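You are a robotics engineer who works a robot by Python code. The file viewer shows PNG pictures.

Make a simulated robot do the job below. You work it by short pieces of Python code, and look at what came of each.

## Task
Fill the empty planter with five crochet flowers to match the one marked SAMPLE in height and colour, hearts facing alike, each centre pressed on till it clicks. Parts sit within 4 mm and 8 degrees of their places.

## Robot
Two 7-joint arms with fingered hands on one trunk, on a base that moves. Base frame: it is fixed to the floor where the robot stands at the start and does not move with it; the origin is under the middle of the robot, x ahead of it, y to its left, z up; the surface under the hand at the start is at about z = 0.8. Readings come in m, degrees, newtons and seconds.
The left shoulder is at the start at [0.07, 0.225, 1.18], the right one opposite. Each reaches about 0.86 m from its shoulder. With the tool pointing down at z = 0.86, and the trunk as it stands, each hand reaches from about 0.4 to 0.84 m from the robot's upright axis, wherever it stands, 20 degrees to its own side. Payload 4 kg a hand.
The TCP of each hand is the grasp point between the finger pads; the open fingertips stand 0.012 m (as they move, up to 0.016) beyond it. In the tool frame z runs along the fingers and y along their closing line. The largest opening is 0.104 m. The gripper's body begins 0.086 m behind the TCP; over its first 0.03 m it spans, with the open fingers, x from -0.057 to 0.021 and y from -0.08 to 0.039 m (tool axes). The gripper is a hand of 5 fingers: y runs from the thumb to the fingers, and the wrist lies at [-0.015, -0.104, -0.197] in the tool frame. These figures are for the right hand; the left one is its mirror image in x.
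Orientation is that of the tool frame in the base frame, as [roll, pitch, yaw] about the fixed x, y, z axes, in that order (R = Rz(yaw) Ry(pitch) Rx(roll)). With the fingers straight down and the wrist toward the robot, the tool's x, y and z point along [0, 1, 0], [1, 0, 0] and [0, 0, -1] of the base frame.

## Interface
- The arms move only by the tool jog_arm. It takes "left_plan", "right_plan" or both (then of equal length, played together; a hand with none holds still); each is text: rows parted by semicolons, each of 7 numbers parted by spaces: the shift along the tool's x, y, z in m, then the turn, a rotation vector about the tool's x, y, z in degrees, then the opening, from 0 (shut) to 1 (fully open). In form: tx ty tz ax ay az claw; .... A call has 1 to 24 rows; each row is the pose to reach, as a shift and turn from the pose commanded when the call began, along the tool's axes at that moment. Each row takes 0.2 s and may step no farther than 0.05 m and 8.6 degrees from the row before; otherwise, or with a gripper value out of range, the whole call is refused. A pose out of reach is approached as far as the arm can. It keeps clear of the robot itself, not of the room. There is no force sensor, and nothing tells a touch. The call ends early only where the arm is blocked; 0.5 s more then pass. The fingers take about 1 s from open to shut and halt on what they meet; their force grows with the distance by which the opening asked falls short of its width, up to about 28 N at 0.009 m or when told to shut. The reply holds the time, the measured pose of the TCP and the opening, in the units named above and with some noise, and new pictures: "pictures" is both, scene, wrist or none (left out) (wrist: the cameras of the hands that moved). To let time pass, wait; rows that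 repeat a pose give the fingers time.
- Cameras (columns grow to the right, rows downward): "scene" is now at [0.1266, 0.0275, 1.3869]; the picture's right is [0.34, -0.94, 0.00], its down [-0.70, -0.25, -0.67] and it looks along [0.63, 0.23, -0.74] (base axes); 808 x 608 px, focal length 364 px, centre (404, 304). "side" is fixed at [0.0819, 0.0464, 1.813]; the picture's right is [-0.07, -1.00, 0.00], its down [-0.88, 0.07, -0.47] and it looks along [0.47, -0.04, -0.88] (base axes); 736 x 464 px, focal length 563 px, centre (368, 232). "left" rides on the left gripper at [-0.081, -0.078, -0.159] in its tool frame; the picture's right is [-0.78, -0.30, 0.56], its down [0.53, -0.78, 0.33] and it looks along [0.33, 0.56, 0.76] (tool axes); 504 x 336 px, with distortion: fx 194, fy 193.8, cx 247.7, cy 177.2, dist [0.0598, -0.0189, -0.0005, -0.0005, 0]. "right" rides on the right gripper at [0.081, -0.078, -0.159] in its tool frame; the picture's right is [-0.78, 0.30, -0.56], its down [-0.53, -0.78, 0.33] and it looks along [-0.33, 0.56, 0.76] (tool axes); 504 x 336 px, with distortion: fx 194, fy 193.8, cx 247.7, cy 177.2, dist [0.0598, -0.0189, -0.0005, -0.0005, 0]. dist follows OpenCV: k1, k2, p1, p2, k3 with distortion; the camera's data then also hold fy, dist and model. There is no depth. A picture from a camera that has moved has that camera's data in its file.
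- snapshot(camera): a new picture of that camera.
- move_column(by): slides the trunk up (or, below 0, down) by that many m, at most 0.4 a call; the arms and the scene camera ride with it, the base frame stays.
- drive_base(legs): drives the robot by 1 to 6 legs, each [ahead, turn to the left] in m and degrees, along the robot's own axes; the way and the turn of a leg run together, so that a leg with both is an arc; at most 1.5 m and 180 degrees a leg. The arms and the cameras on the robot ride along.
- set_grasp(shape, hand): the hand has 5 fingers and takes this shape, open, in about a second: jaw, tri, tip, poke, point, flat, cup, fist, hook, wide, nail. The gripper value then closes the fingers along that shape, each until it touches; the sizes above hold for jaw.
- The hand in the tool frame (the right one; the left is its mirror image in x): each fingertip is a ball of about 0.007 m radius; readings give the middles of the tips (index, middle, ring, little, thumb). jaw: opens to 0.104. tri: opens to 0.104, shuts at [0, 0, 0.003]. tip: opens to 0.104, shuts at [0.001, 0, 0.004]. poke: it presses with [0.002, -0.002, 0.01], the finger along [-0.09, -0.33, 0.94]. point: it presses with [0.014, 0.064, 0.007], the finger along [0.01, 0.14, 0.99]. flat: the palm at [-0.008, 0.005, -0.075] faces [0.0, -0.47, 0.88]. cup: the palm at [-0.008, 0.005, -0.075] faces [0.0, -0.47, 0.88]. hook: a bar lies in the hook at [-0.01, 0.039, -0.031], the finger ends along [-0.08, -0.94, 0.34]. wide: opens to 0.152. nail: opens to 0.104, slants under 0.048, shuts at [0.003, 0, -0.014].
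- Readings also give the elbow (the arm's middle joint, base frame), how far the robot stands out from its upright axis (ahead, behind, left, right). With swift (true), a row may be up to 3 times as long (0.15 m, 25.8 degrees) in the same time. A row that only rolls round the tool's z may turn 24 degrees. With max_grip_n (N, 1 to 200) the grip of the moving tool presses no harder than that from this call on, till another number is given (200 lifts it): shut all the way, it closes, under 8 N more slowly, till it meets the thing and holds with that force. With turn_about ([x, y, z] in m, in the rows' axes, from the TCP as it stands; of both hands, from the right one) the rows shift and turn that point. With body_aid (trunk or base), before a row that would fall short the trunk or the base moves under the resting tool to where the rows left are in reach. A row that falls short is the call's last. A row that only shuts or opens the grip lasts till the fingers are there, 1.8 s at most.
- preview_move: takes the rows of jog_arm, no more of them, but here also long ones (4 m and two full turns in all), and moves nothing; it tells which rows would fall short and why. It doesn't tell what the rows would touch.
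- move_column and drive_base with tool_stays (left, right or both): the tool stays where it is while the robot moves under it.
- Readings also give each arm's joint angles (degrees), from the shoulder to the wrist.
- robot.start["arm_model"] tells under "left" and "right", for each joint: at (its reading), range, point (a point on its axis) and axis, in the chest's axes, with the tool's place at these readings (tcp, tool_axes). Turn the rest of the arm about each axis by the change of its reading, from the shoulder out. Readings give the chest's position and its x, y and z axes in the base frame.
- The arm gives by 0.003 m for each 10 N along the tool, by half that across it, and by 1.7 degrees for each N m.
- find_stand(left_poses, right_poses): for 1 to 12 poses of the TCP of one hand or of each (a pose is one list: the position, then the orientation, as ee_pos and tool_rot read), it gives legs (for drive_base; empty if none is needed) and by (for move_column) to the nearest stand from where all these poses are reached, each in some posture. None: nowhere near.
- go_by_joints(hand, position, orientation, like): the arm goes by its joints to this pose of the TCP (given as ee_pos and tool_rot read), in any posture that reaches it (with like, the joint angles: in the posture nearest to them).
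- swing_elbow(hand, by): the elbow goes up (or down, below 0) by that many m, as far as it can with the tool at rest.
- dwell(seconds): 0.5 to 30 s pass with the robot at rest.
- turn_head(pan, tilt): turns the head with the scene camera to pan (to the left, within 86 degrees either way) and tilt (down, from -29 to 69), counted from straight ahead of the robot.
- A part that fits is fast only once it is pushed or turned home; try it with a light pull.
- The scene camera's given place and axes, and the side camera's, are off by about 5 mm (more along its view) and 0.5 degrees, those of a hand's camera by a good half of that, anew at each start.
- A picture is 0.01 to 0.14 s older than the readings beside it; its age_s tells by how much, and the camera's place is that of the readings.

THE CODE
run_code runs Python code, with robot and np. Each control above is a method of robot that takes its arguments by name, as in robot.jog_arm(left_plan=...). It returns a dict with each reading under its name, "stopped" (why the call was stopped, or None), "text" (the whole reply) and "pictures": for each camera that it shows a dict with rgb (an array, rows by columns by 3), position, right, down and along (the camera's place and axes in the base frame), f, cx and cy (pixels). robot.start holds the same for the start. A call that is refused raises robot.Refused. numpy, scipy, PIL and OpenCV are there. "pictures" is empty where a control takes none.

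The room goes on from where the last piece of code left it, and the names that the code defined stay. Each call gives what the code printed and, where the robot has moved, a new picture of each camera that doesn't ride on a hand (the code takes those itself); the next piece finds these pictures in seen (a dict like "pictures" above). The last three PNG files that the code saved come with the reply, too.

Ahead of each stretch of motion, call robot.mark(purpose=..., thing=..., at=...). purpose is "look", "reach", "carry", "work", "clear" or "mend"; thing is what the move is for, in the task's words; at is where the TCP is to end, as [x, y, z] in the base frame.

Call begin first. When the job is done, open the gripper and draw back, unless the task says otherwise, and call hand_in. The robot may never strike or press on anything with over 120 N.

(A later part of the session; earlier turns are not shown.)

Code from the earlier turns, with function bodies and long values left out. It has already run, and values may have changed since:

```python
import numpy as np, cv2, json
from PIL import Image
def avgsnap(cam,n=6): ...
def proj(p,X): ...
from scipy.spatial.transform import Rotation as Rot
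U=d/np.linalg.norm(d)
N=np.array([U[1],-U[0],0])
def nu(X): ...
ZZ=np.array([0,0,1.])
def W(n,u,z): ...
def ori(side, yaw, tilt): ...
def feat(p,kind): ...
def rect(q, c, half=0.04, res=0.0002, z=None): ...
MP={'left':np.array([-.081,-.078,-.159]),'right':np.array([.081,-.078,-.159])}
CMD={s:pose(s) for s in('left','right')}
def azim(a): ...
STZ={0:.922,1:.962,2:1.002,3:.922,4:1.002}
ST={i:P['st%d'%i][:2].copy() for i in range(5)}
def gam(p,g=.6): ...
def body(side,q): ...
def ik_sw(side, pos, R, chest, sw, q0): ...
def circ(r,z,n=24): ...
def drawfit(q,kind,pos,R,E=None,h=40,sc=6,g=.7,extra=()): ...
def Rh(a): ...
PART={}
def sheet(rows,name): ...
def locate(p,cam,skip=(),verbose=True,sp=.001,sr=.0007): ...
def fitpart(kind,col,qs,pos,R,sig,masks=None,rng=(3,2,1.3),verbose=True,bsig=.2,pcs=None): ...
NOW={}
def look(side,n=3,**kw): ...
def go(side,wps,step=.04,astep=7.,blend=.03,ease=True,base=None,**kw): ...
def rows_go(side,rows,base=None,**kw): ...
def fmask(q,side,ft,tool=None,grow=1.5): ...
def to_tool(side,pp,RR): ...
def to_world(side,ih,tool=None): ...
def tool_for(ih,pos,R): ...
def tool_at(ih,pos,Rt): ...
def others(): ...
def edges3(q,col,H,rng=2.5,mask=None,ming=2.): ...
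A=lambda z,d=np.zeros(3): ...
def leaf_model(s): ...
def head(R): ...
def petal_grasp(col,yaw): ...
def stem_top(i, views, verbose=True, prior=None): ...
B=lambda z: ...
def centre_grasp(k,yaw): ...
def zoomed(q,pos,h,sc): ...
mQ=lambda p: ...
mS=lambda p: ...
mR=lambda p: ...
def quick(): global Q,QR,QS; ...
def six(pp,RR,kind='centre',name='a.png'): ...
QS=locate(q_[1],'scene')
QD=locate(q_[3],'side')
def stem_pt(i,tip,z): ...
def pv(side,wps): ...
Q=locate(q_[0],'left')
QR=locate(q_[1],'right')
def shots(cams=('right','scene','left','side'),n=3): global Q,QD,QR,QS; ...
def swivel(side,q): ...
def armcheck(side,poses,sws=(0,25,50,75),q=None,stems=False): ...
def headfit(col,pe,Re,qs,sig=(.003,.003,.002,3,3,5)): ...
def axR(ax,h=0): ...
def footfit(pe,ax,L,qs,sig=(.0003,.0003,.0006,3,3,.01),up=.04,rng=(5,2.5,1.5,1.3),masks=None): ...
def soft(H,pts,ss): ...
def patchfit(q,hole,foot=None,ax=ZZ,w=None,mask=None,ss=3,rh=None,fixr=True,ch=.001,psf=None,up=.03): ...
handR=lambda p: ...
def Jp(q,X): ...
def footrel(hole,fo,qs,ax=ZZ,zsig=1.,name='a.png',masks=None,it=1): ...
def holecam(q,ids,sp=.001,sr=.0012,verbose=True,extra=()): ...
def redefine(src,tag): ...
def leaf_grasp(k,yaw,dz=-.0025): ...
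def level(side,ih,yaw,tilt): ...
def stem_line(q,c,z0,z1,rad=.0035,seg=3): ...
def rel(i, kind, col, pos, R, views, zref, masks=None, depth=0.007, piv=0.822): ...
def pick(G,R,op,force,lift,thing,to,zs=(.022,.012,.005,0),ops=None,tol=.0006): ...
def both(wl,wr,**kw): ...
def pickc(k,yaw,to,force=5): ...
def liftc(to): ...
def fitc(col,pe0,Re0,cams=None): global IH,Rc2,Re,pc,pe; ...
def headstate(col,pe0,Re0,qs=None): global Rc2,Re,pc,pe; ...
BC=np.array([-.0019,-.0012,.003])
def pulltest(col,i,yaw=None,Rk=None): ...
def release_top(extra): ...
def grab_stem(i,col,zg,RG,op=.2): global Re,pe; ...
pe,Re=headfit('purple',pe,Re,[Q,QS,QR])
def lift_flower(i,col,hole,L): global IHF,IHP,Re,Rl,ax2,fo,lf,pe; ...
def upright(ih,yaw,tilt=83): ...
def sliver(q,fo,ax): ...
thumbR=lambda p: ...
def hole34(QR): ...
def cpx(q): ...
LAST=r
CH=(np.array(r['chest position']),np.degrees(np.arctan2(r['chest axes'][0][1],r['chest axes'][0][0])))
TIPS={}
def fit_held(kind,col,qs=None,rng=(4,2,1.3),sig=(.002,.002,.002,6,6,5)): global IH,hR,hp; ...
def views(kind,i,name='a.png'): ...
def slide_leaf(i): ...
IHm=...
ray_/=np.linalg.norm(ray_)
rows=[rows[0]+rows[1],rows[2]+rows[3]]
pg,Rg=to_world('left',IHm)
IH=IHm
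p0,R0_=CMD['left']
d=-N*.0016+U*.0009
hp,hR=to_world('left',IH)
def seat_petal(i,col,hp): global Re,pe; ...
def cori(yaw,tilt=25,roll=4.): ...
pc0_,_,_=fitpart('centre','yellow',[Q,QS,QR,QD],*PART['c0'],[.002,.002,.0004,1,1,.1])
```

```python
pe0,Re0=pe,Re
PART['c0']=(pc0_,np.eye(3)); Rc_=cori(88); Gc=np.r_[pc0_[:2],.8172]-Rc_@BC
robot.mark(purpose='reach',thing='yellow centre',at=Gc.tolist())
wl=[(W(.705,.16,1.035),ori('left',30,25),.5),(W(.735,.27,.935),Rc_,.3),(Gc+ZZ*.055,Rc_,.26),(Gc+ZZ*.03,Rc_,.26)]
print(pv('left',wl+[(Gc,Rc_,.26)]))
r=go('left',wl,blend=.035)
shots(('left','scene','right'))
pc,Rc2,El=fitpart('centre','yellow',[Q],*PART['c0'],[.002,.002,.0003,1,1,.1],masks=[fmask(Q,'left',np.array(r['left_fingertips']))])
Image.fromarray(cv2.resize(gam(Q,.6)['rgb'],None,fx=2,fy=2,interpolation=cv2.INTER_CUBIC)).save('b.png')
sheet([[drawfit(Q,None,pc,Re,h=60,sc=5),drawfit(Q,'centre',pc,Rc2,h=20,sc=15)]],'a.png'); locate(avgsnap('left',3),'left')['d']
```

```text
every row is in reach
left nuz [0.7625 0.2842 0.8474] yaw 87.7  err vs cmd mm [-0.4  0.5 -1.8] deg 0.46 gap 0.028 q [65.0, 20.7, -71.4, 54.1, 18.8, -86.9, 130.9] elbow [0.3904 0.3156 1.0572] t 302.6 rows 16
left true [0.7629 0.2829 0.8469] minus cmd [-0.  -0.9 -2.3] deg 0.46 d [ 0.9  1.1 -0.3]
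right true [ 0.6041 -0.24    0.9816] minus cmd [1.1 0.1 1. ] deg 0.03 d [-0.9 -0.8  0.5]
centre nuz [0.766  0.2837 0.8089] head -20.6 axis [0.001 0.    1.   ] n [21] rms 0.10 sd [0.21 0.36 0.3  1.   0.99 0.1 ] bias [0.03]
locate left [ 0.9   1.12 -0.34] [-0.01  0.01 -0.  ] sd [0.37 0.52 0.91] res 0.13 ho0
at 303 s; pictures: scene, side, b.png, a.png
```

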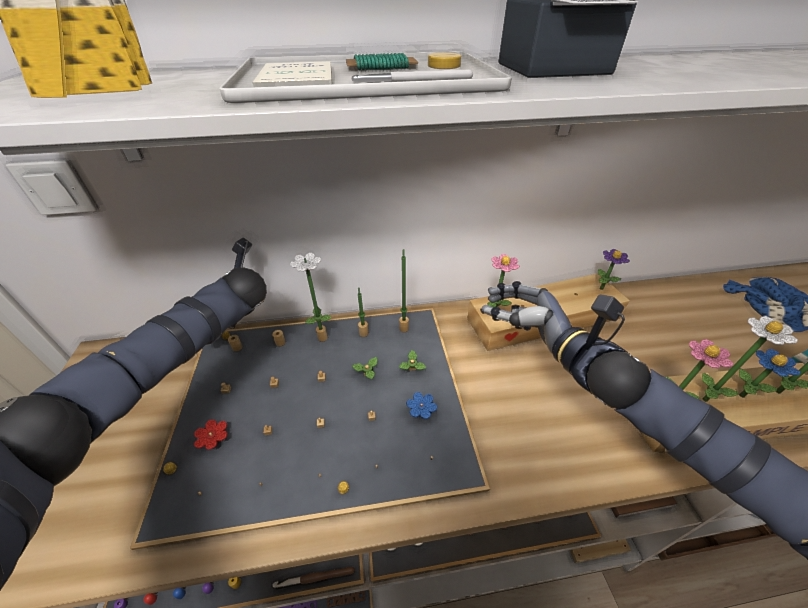

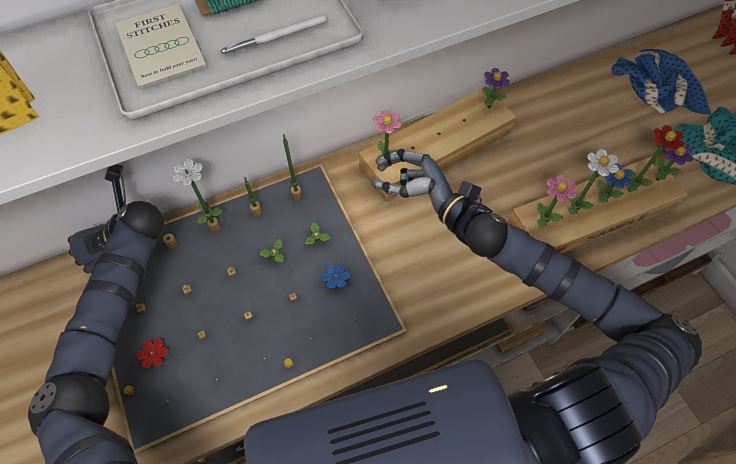

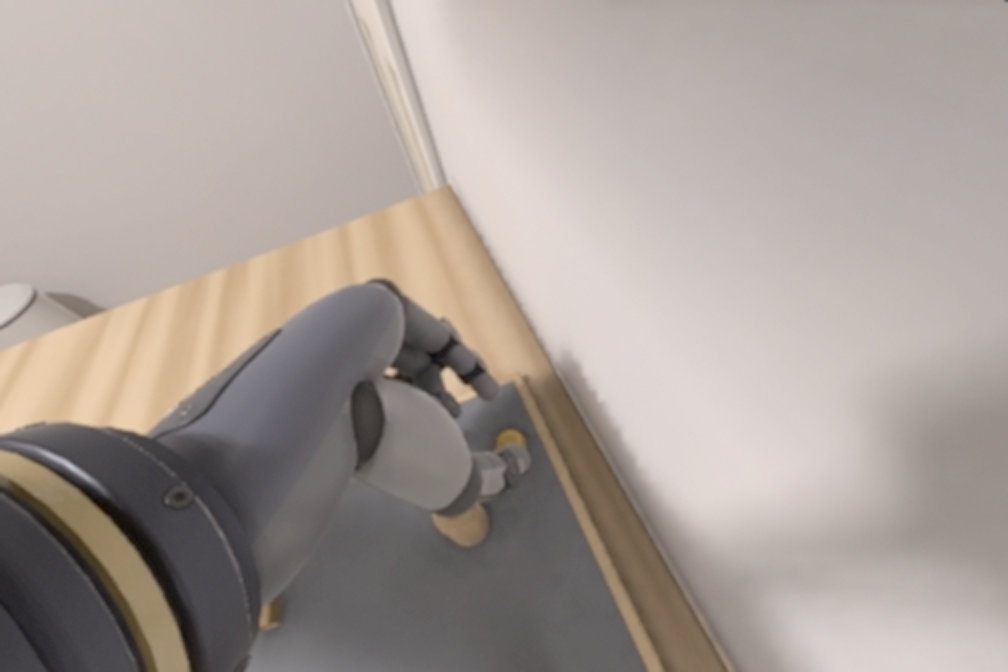

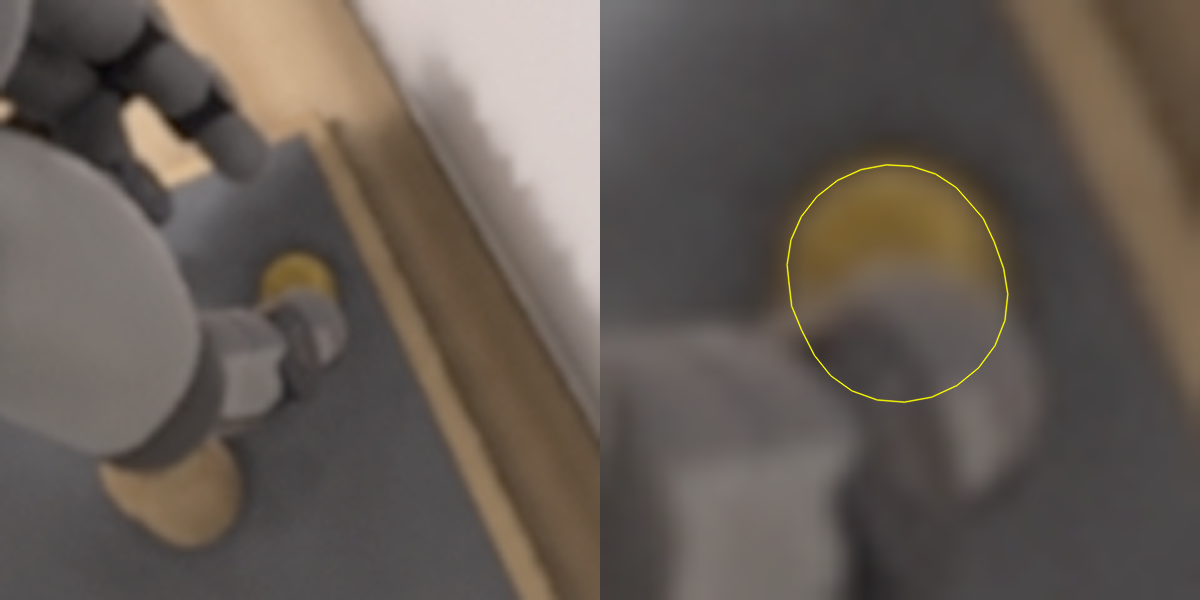

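```python
def closec(k,Rk,op=.26,force=4,zb=.8172):
    global pc
    G=np.r_[PART[k][0][:2],zb]-Rk@BC; p0=NOW['left'][0]; h=p0[2]-G[2]
    r=rows_go('left',[(G+ZZ*z+(p0-G)*np.array([1,1,0])*(z/h)**2,Rk,op) for z in(.019,.011,.005,.0015,0) if z<h-.004])
    shots(('left',),n=3); ft=np.array(r['left_fingertips'])
    pc,_,El=fitpart('centre','yellow',[Q],*PART[k],[.002,.002,.0002,1,1,.1],masks=[fmask(Q,'left',ft)])
    G=np.r_[pc[:2],zb]-Rk@BC; e=G-NOW['left'][0]; print('off mm',(nu(e)*1000).round(2),'in tool',(Rk.T@e*1000).round(2))
    if np.linalg.norm(e)>.003: print('NOT CLOSING'); return None
    e[2]=np.clip(e[2],-.001,.001); mv=np.linalg.norm(e)>.0005; pc_=CMD['left'][0]+(e if mv else 0)
    r=rows_go('left',([(pc_,Rk,op)] if mv else [])+[(pc_,Rk,0)],base=CMD['left'],max_grip_n=force); print(r['left_fingertips'][0],r['left_fingertips'][4])
    shots(('left',),n=2); ft=np.array(r['left_fingertips']); tp,tR=NOW['left']
    pc,_,El=fitpart('centre','yellow',[Q],pc,np.eye(3),[.002,.002,.0002,1,1,.1],masks=[fmask(Q,'left',ft)])
    print('tips',[nu(tp+tR@(f_+[-.001,0,-.001])) for f_ in ft[[0,4]]],'in hand',to_tool('left',pc,np.eye(3))[0])
    sheet([[drawfit(Q,None,pc,Re,h=24,sc=12),drawfit(Q,'centre',pc,np.eye(3),h=24,sc=12)]],'a.png'); return r
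PART['c0']=(W(.766,.283,.8089),np.eye(3))
r=closec('c0',Rc_)
```

```text
left nuz [0.7634 0.2838 0.8225] yaw 88.0  err vs cmd mm [ 0.4 -0.3  3.3] deg 0.49 gap 0.0283 q [63.7, 19.3, -73.4, 50.3, 18.7, -82.9, 133.2] elbow [0.3879 0.3059 1.0492] t 303.8 rows 5
left true [0.7636 0.2835 0.8224] minus cmd [ 0.5 -0.6  3.2] deg 0.49 d [ 0.2  0.2 -0.1]
centre nuz [0.766  0.2838 0.8089] head -20.6 axis [0.005 0.002 1.   ] n [41] rms 0.17 sd [0.13 0.21 0.2  0.98 0.95 0.1 ] bias [0.29]
off mm [-0.5   1.48 -3.16] in tool [1.88 1.24 2.72]
NOT CLOSING
at 304 s; pictures: scene, side
```

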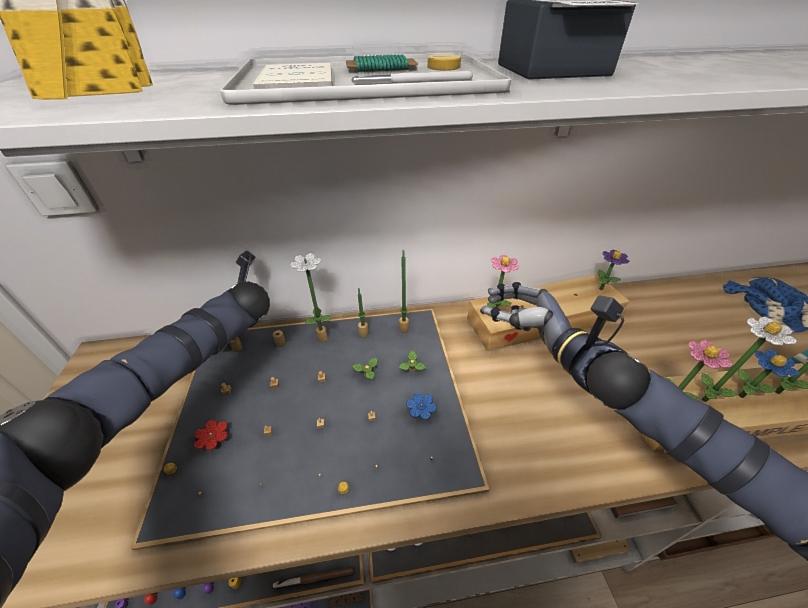

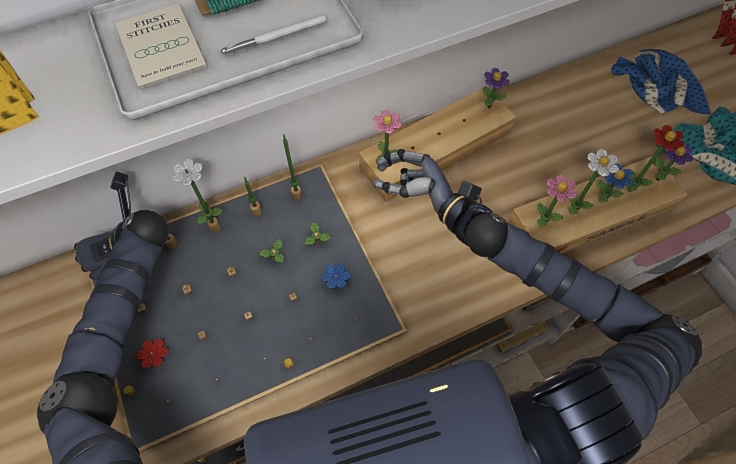

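```python
shots(('left','right','scene'),n=4); ft=np.array(LAST['left_fingertips']); tp,tR=NOW['left']; print(ft[[0,4]],[nu(tp+tR@(f_+[-.001,0,-.001])) for f_ in ft[[0,4]]])
print(LAST['text'][:300])
cc=[tp+tR@(f_+[-.001,0,-.001])+circ(.007,0) for f_ in ft[[0,4]]]
sheet([[drawfit(Q,None,pc,Re,h=50,sc=8,g=.55),drawfit(QR,None,pc+ZZ*.02,Re,h=25,sc=16,g=.55,extra=cc)]],'a.png')
```

```text
left true [0.7636 0.2836 0.8224] minus cmd [ 0.5 -0.6  3.2] deg 0.49 d [ 0.2  0.2 -0.1]
right true [ 0.6039 -0.2401  0.9816] minus cmd [0.9 0.  1. ] deg 0.05 d [-0.9 -0.8  0.6]
[[ 0.0001  0.0202  0.0047]
 [ 0.     -0.0207  0.0032]] [array([0.7667, 0.3038, 0.8208]), array([0.7647, 0.263 , 0.8195])]
time: 303.8
left_ee_pos: [0.613, 0.535, 0.8212]
left_tool_rot: [175.8, 25.2, -163.3]
left_finger_gap: 0.0283
left_shape: tip
left_fingertips: [[0.0001, 0.0202, 0.0047], [0.0096, -0.0044, -0.0479], [0.0253, -0.0066, -0.0553], [0.037, -0.0077, -0.0622], [0.0, -0.0207, 0.0032]]
left_joint angles: [63.7
at 304 s; pictures: a.png
```

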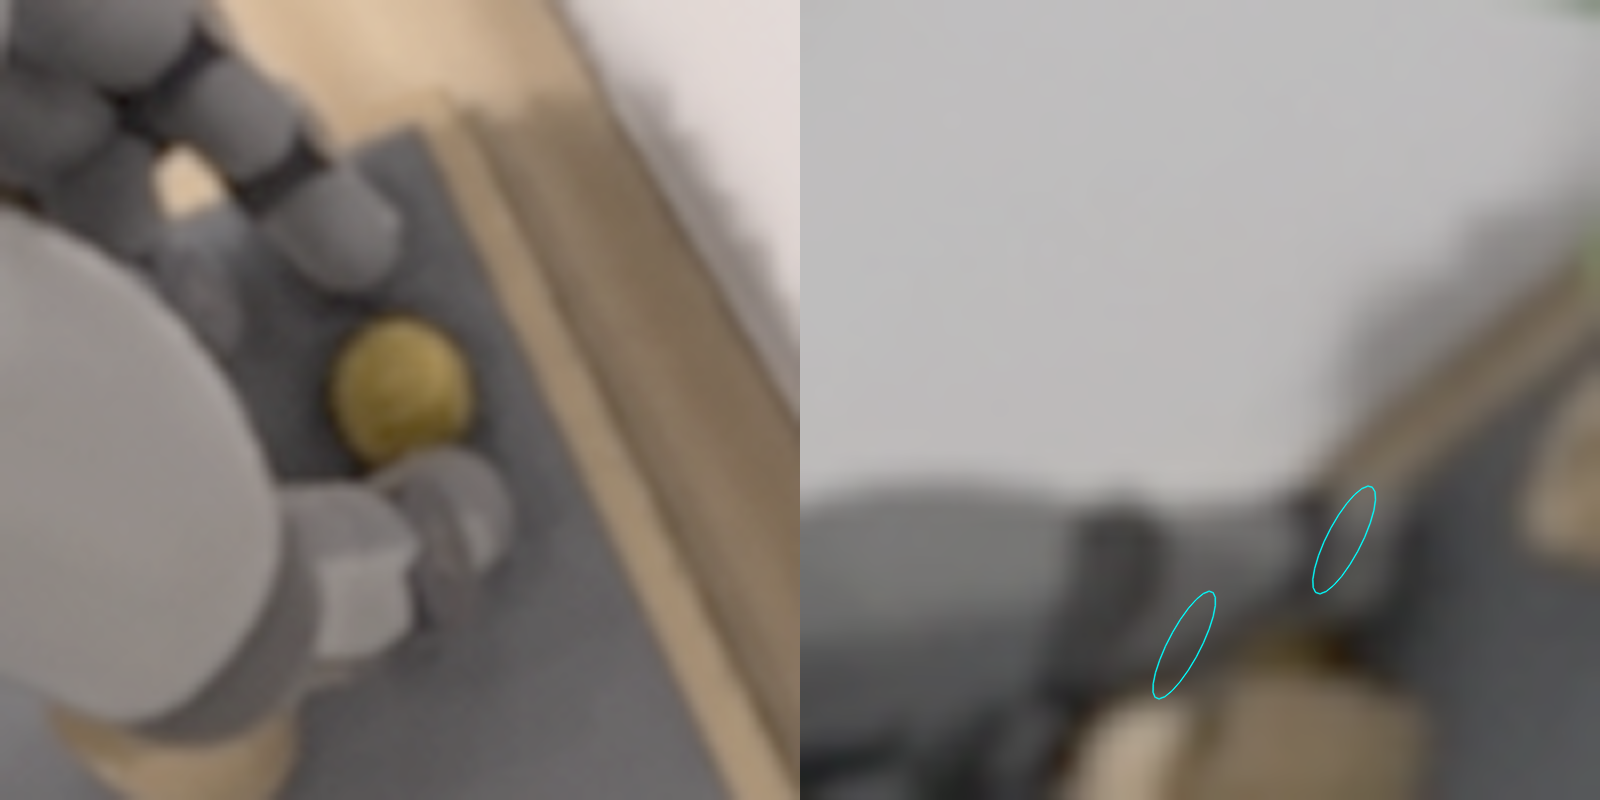

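```python
p0=CMD['left'][0]-N*.0004+U*.0008-ZZ*.0023
r=rows_go('left',[(p0,Rc_,.26)],base=CMD['left']); print(r['left_ee_pos'])
r=rows_go('left',[(p0,Rc_,0)],base=CMD['left'],max_grip_n=4); print(r['left_ee_pos'],r['left_fingertips'][0],r['left_fingertips'][4])
shots(('left',),n=2); ft=np.array(r['left_fingertips']); tp,tR=NOW['left']
pc,_,El=fitpart('centre','yellow',[Q],pc,np.eye(3),[.002,.002,.0002,1,1,.1],masks=[fmask(Q,'left',ft)])
print('tips',[nu(tp+tR@(f_+[-.001,0,-.001])) for f_ in ft[[0,4]]],'in hand',to_tool('left',pc,np.eye(3))[0])
sheet([[drawfit(Q,None,pc,Re,h=24,sc=12,g=.55),drawfit(Q,'centre',pc,np.eye(3),h=24,sc=12)]],'a.png')
```

```text
left nuz [0.7629 0.2832 0.8215] yaw 87.7  err vs cmd mm [ 0.3 -1.7  4.6] deg 0.62 gap 0.0284 q [63.6, 19.3, -73.4, 50.2, 18.7, -82.7, 133.2] elbow [0.3863 0.3101 1.0496] t 304.3 rows 1
[0.6128, 0.5348, 0.8209]
left nuz [0.7635 0.2838 0.8207] yaw 87.7  err vs cmd mm [ 0.9 -1.2  3.8] deg 0.60 gap 0.0129 q [63.5, 19.4, -73.3, 50.4, 18.6, -82.7, 133.3] elbow [0.3907 0.3091 1.0464] t 305.8 rows 1
[0.6136, 0.5345, 0.822] [-0.001, 0.012, 0.0043] [-0.0027, -0.014, 0.0031]
left true [0.7632 0.2834 0.8206] minus cmd [ 0.6 -1.6  3.7] deg 0.60 d [-0.1  0.4 -0.2]
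centre nuz [0.7661 0.2842 0.8089] head -20.6 axis [-0.  0.  1.] n [16] rms 0.17 sd [0.23 0.53 0.2  1.   0.99 0.1 ] bias [0.16]
tips [array([0.7669, 0.2954, 0.8193]), array([0.7669, 0.2693, 0.8194])] in hand [0.0025 0.0002 0.0118]
at 306 s; pictures: scene, side, a.png
```

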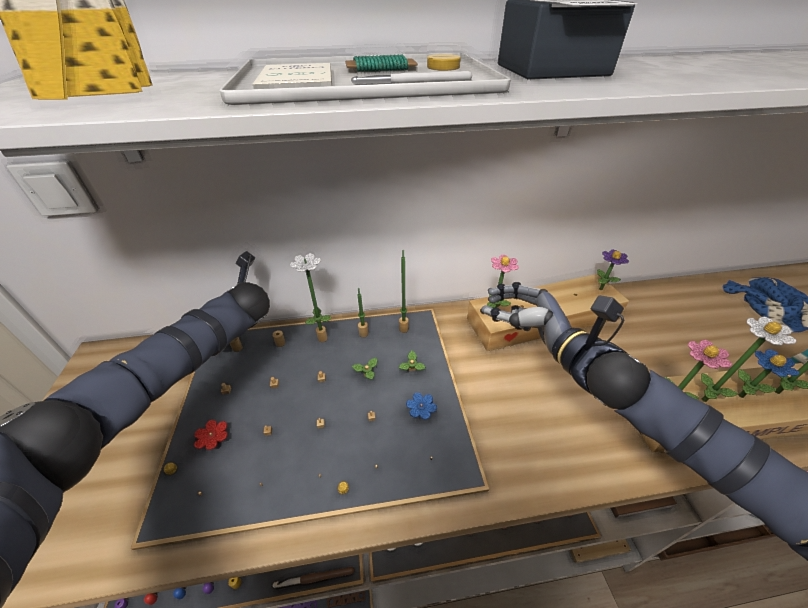

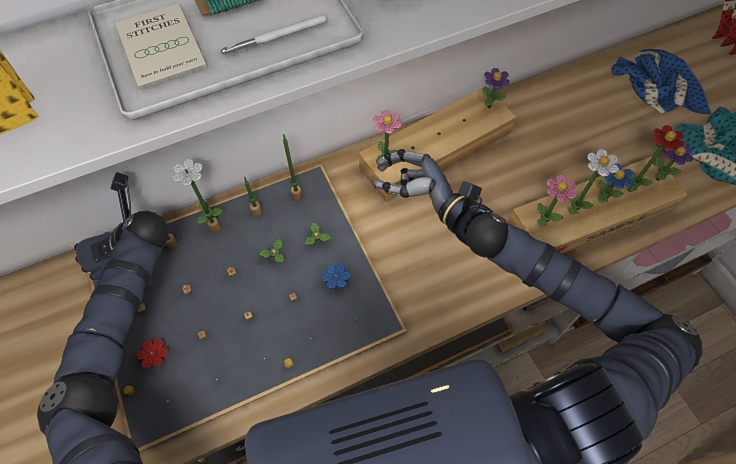

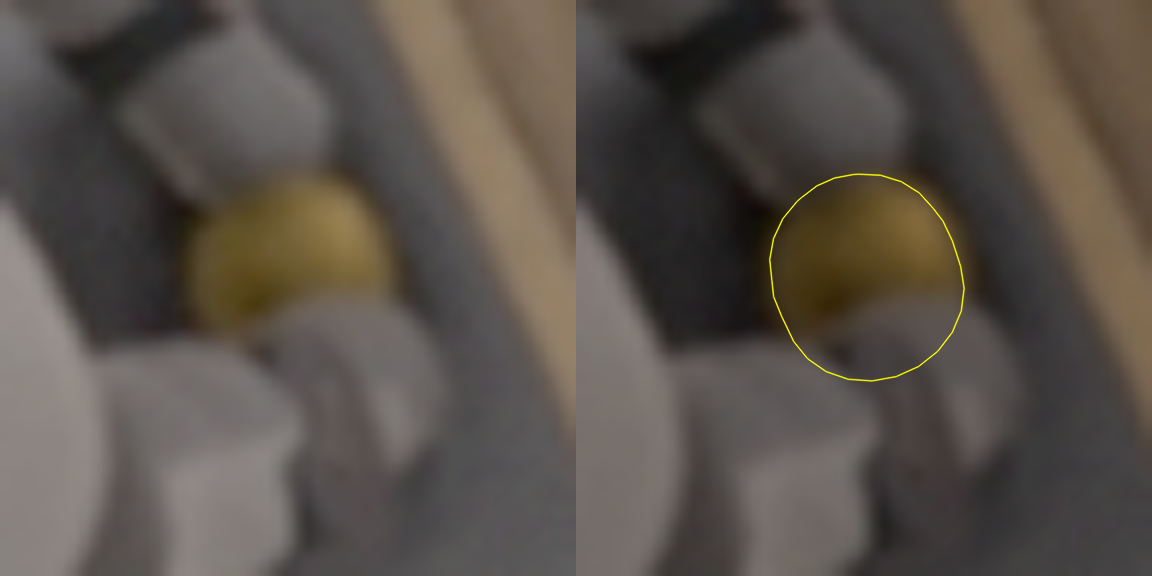

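```python
def spacing(r): return round((r['left_fingertips'][0][1]-r['left_fingertips'][4][1])*1000,1)
def centre_in_hand(g=(.0025,-.0002,.0118)):
    shots(('left',),n=2); tp,tR=NOW['left']; ft=np.array(LAST['left_fingertips'])
    pc,R2,El=fitpart('centre','yellow',[Q],tp+tR@np.array(g),np.eye(3),[.001,.001,.0005,2,2,.1],masks=[fmask(Q,'left',ft)],rng=(4,2,1.3))
    sheet([[drawfit(Q,None,pc,R2,h=24,sc=12,g=.55),drawfit(Q,'centre',pc,R2,h=24,sc=12)]],'b.png')
    uv=proj(Q,pc+ZZ*.009).round().astype(int); yel=feat(Q,'yellow')[uv[1]-2:uv[1]+3,uv[0]-2:uv[0]+3].mean()
    ih=to_tool('left',pc,R2); print('in hand',ih[0],len(El[0]),'yellow %.0f'%yel,'spacing',spacing(LAST)); return ih if yel>25 and spacing(LAST)>23 else None
robot.mark(purpose='carry',thing='yellow centre',at=(TIPS[2]+ZZ*.005).tolist())
p0=CMD['left'][0]
r=rows_go('left',[(p0+ZZ*z,Rc_,0) for z in(.006,.016,.032)],base=CMD['left'],max_grip_n=2.5)
IH=centre_in_hand()
```

```text
left nuz [0.7636 0.2859 0.851 ] yaw 87.8  err vs cmd mm [0.9 1.  2.1] deg 0.38 gap 0.0119 q [65.1, 21.4, -72.0, 54.9, 19.2, -86.8, 131.6] elbow [0.3872 0.3201 1.0581] t 306.9 rows 3
left true [0.7628 0.285  0.8507] minus cmd [0.1 0.  1.8] deg 0.38 d [-0.3  1.1 -0.3]
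centre nuz [0.7656 0.2856 0.839 ] head -20.6 axis [ 0.008 -0.001  1.   ] n [18] rms 0.13 sd [0.25 0.52 0.48 1.96 1.86 0.1 ] bias [-0.1]
in hand [ 0.0025 -0.0001  0.0118] 18 yellow 34 spacing 26.0
at 307 s; pictures: scene, side, b.png
```

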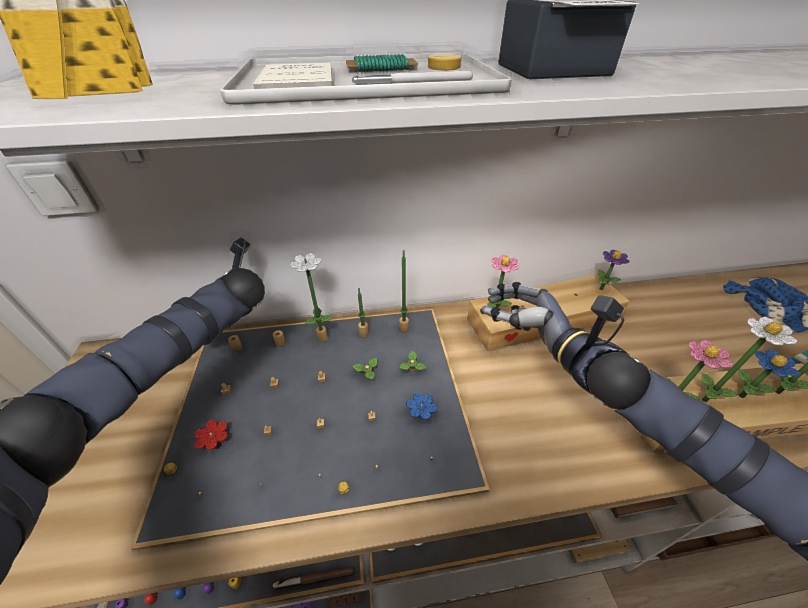

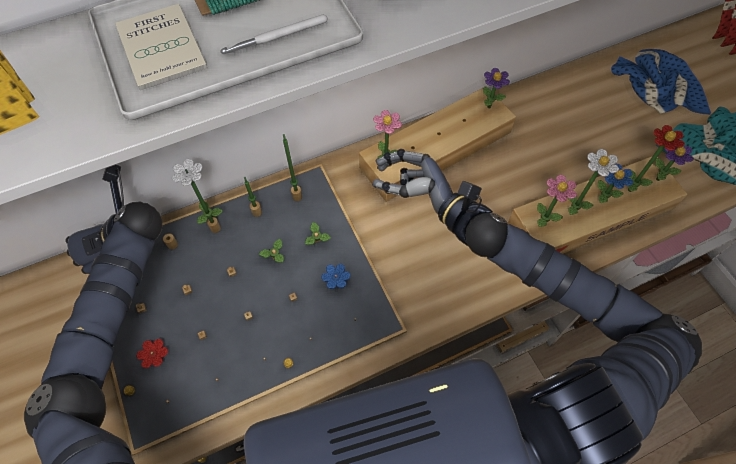

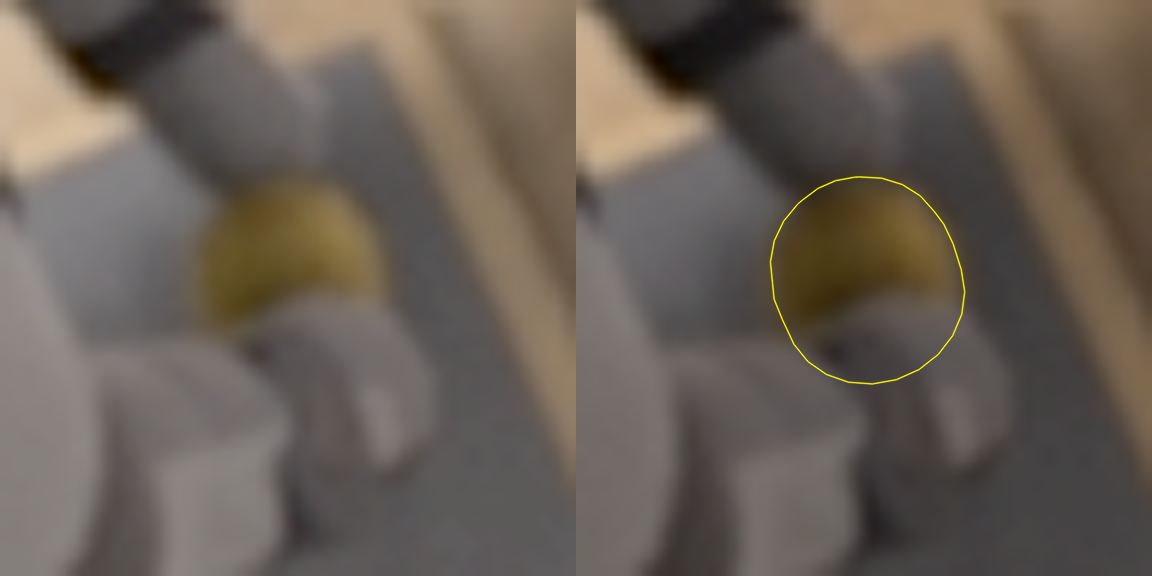

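```python
RT=cori(-15); T=TIPS[2]+ZZ*.008-RT@IH[0]; print(nu(T))
wl=[(W(.735,.27,.89),cori(68),0),(W(.71,.19,1.0),cori(15),0),(T+U*.045+ZZ*.003-N*.008,cori(-10),0),(T,RT,0)]
print(pv('left',wl))
r=go('left',wl,step=.04,astep=8.,blend=.03)
def fitc(col,i,pe0,Re0,sig=(.002,.002,.002,4,4,.1)):
    global pc,Rc2,IH,pe,Re,hp,hR
    shots(n=3); qs=[Q,QS,QR]; ft=np.array(LAST['left_fingertips'])
    pc,Rc2=to_world('left',IH)
    pc,Rc2,El=fitpart('centre','yellow',qs,pc,np.eye(3),list(sig),masks=[fmask(Q,'left',ft),None,None],rng=(4,2,1.3))
    IH=to_tool('left',pc,Rc2); print('in hand',IH[0],'spacing',spacing(LAST))
    z=STZ[i]; t=stem_top(i,[(QS,z-.045,z-.022),(QR,z-.04,z-.008),(QD,z-.06,z-.035)]); print('centre - tip mm',(nu(pc-t)*1000).round(2))
    cc=[t+circ(.0019,0)]
    sheet([[drawfit(Q,None,pc,Rc2,h=24,sc=12,g=.55),drawfit(QS,None,pc,Rc2,h=16,sc=18),drawfit(QR,None,pc,Rc2,h=24,sc=12)],[drawfit(Q,'centre',pc,Rc2,h=24,sc=12,E=El[0],extra=cc),drawfit(QS,'centre',pc,Rc2,h=16,sc=18,E=El[1],extra=cc),drawfit(QR,'centre',pc,Rc2,h=24,sc=12,E=El[2],extra=cc)]],'a.png'); return t
t=fitc('white',2,pe0,Re0)
```

```text
[0.7295 0.0758 1.0393]
every row is in reach
left nuz [0.7299 0.0765 1.0383] yaw -14.6  err vs cmd mm [ 0.4  0.7 -1. ] deg 0.62 gap 0.012 q [79.8, 30.9, -68.4, 71.9, 79.5, -55.7, 30.7] elbow [0.3902 0.3715 1.1438] t 310.4 rows 15
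right true [ 0.604  -0.2398  0.9816] minus cmd [1.  0.3 1. ] deg 0.05 d [-0.9 -0.9  0.5]
left true [0.7298 0.0759 1.0379] minus cmd [ 0.2  0.1 -1.4] deg 0.62 d [ 0.5 -0.1  0.3]
centre nuz [0.73   0.0735 1.0249] head -20.6 axis [ 0.019 -0.03   0.999] n [14, 17, 32] rms 0.30 sd [0.35 0.26 0.21 2.48 2.81 0.1 ] bias [ 0.12 -0.08 -0.13]
in hand [ 0.0033 -0.0001  0.0128] spacing 26.0
stem 2 tip [0.7297 0.0731 1.0195] lean mm [-0.1  -0.03] sd [0.65 0.36] [(np.float64(0.01), np.float64(7.6)), (np.float64(-0.07), np.float64(7.6)), (np.float64(0.01), np.float64(7.5))]
centre - tip mm [0.25 0.38 5.43]
at 310 s; pictures: scene, side, a.png
```

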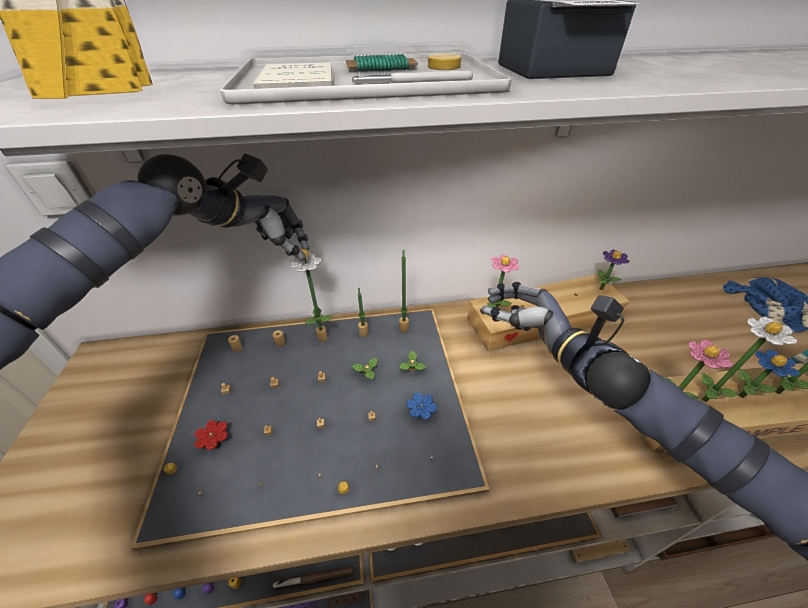

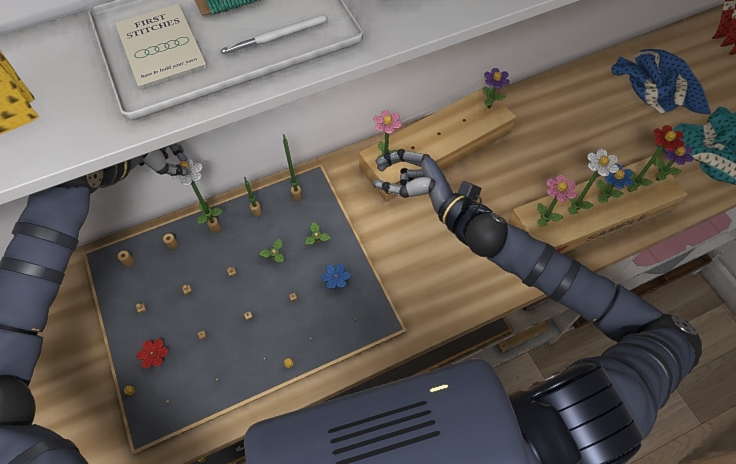

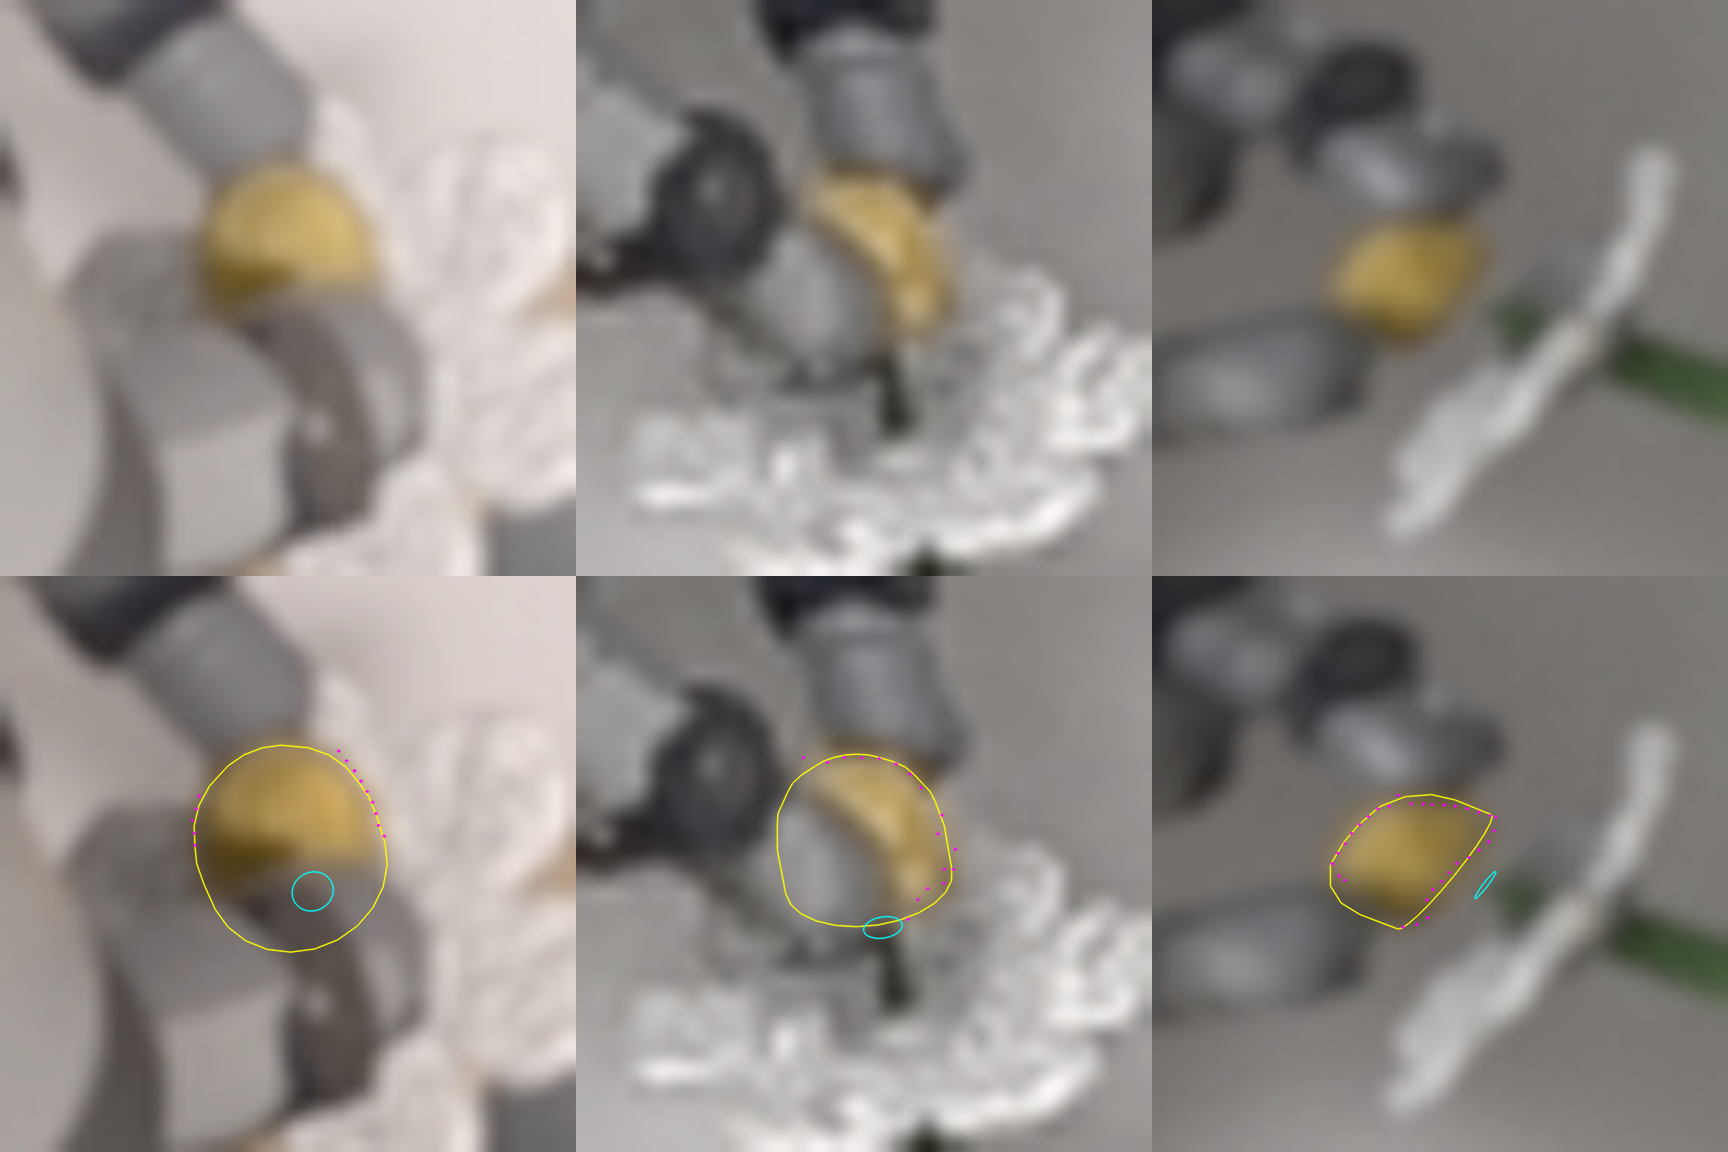

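```python
ih0=IH; p0,R0_=CMD['left']; d=-N*.0002-U*.0003
r=rows_go('left',[(p0+d-ZZ*z,R0_,0) for z in(.0035,.007,.0102)],base=CMD['left'])
t=fitc('white',2,pe0,Re0); print('slip',((IH[0]-ih0[0])*1000).round(2))
```

```text
left nuz [0.7308 0.0758 1.0273] yaw -14.6  err vs cmd mm [ 1.5  0.3 -1.8] deg 0.51 gap 0.012 q [78.8, 30.9, -68.6, 71.9, 79.0, -54.7, 30.5] elbow [0.3881 0.3688 1.1343] t 311.3 rows 3
right true [ 0.604  -0.2401  0.9816] minus cmd [1. 0. 1.] deg 0.04 d [-0.9 -0.8  0.4]
left true [0.7307 0.0758 1.0268] minus cmd [ 1.4  0.3 -2.3] deg 0.55 d [0.2 0.3 0.3]
centre nuz [0.7304 0.0732 1.0145] head -20.6 axis [ 0.005 -0.009  1.   ] n [15, 17, 18] rms 0.31 sd [0.38 0.32 0.26 3.08 3.18 0.1 ] bias [ 0.09 -0.1  -0.11]
in hand [ 0.0028 -0.0004  0.0122] spacing 26.0
stem 2 tip [0.73   0.0731 1.0195] lean mm [ 0.22 -0.02] sd [0.65 0.36] [(np.float64(0.05), np.float64(7.6)), (np.float64(0.17), np.float64(7.6)), (np.float64(0.0), np.float64(7.5))]
centre - tip mm [ 0.38  0.08 -4.99]
slip [-0.53 -0.37 -0.55]
at 311 s; pictures: scene, side, a.png
```

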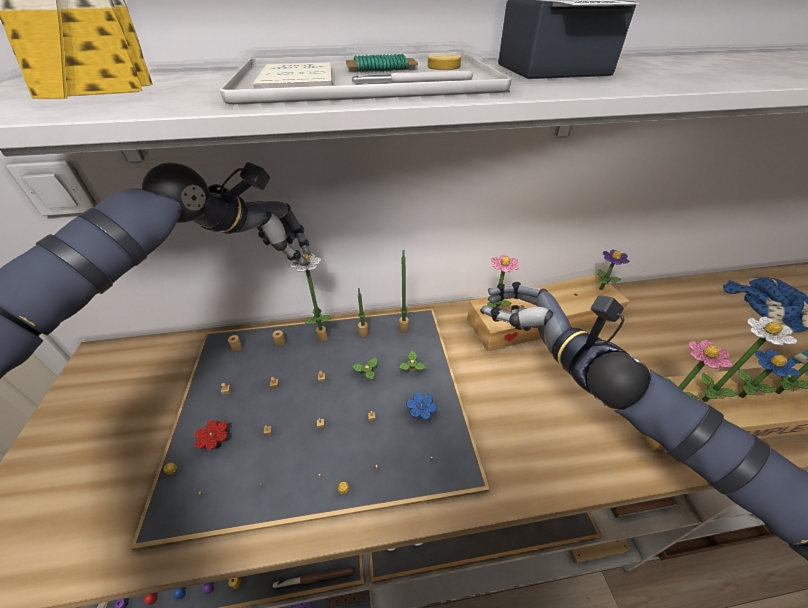

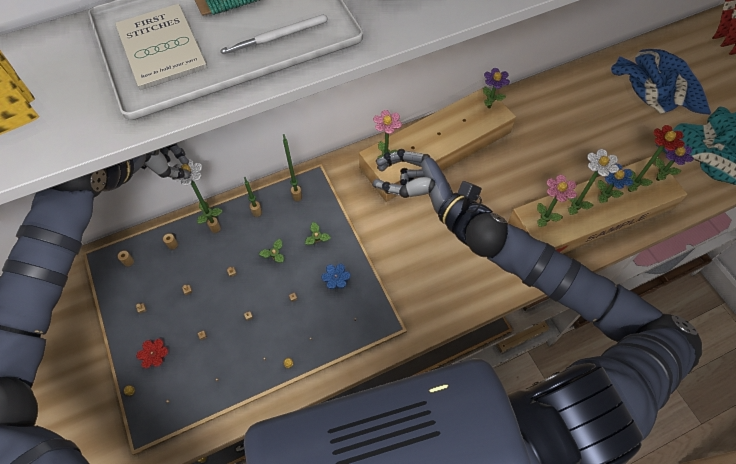

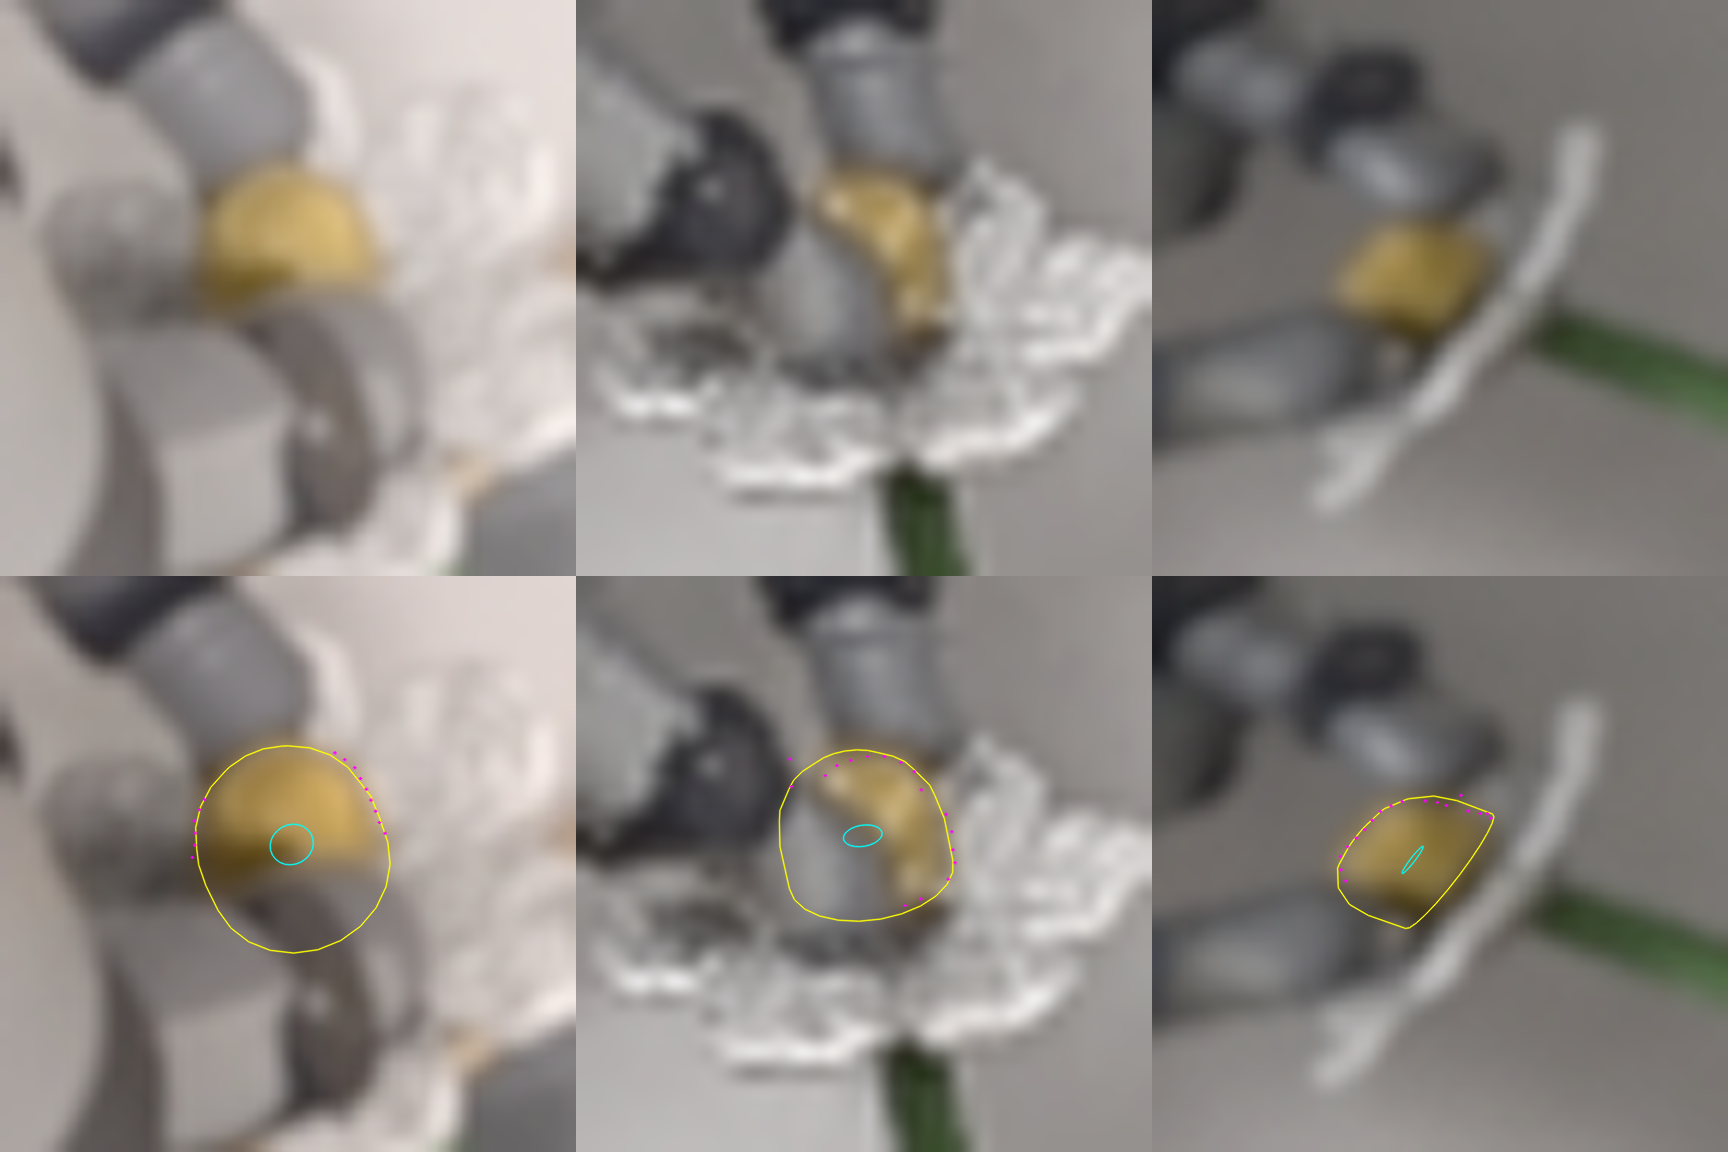

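```python
p0,R0_=CMD['left']; zc=NOW['left'][0][2]
robot.mark(purpose='work',thing='yellow centre of the white flower',at=(NOW['left'][0]-ZZ*.003).tolist())
r=rows_go('left',[(p0-ZZ*z,R0_,0) for z in(.002,.004,.006,.0075)],base=CMD['left'],max_grip_n=7)
t=fitc('white',2,pe0,Re0); print('hand went down mm',(zc-NOW['left'][0][2])*1000,r['left_fingertips'][0],r['left_fingertips'][4])
```

```text
left nuz [0.7301 0.0749 1.0237] yaw -14.5  err vs cmd mm [ 0.7 -0.6  2.2] deg 0.52 gap 0.0107 q [78.2, 30.9, -68.5, 72.0, 78.7, -54.1, 30.4] elbow [0.3901 0.3711 1.1339] t 312.6 rows 4
right true [ 0.6039 -0.2398  0.98  ] minus cmd [ 1.   0.3 -0.6] deg 0.31 d [ 0.2 -0.6  0.8]
left true [0.7302 0.0752 1.0225] minus cmd [ 0.9 -0.3  1. ] deg 0.54 d [-0.1  0.7  1. ]
centre nuz [0.7297 0.0719 1.0117] head -20.6 axis [-0.013 -0.07   0.997] n [15, 17, 18] rms 0.22 sd [0.38 0.29 0.27 2.95 3.46 0.1 ] bias [-0.09  0.17  0.07]
in hand [ 0.0015 -0.0004  0.0112] spacing 25.4
stem 2 tip [0.7302 0.0719 1.0195] lean mm [ 0.4  -1.23] sd [0.65 0.36] [(np.float64(1.05), np.float64(7.8)), (np.float64(0.84), np.float64(7.5)), (np.float64(0.83), np.float64(7.5))]
centre - tip mm [-0.48  0.03 -7.78]
hand went down mm 4.246249546184355 [-0.001, 0.012, 0.0043] [-0.0016, -0.0134, 0.0028]
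at 313 s; pictures: scene, side, a.png
```

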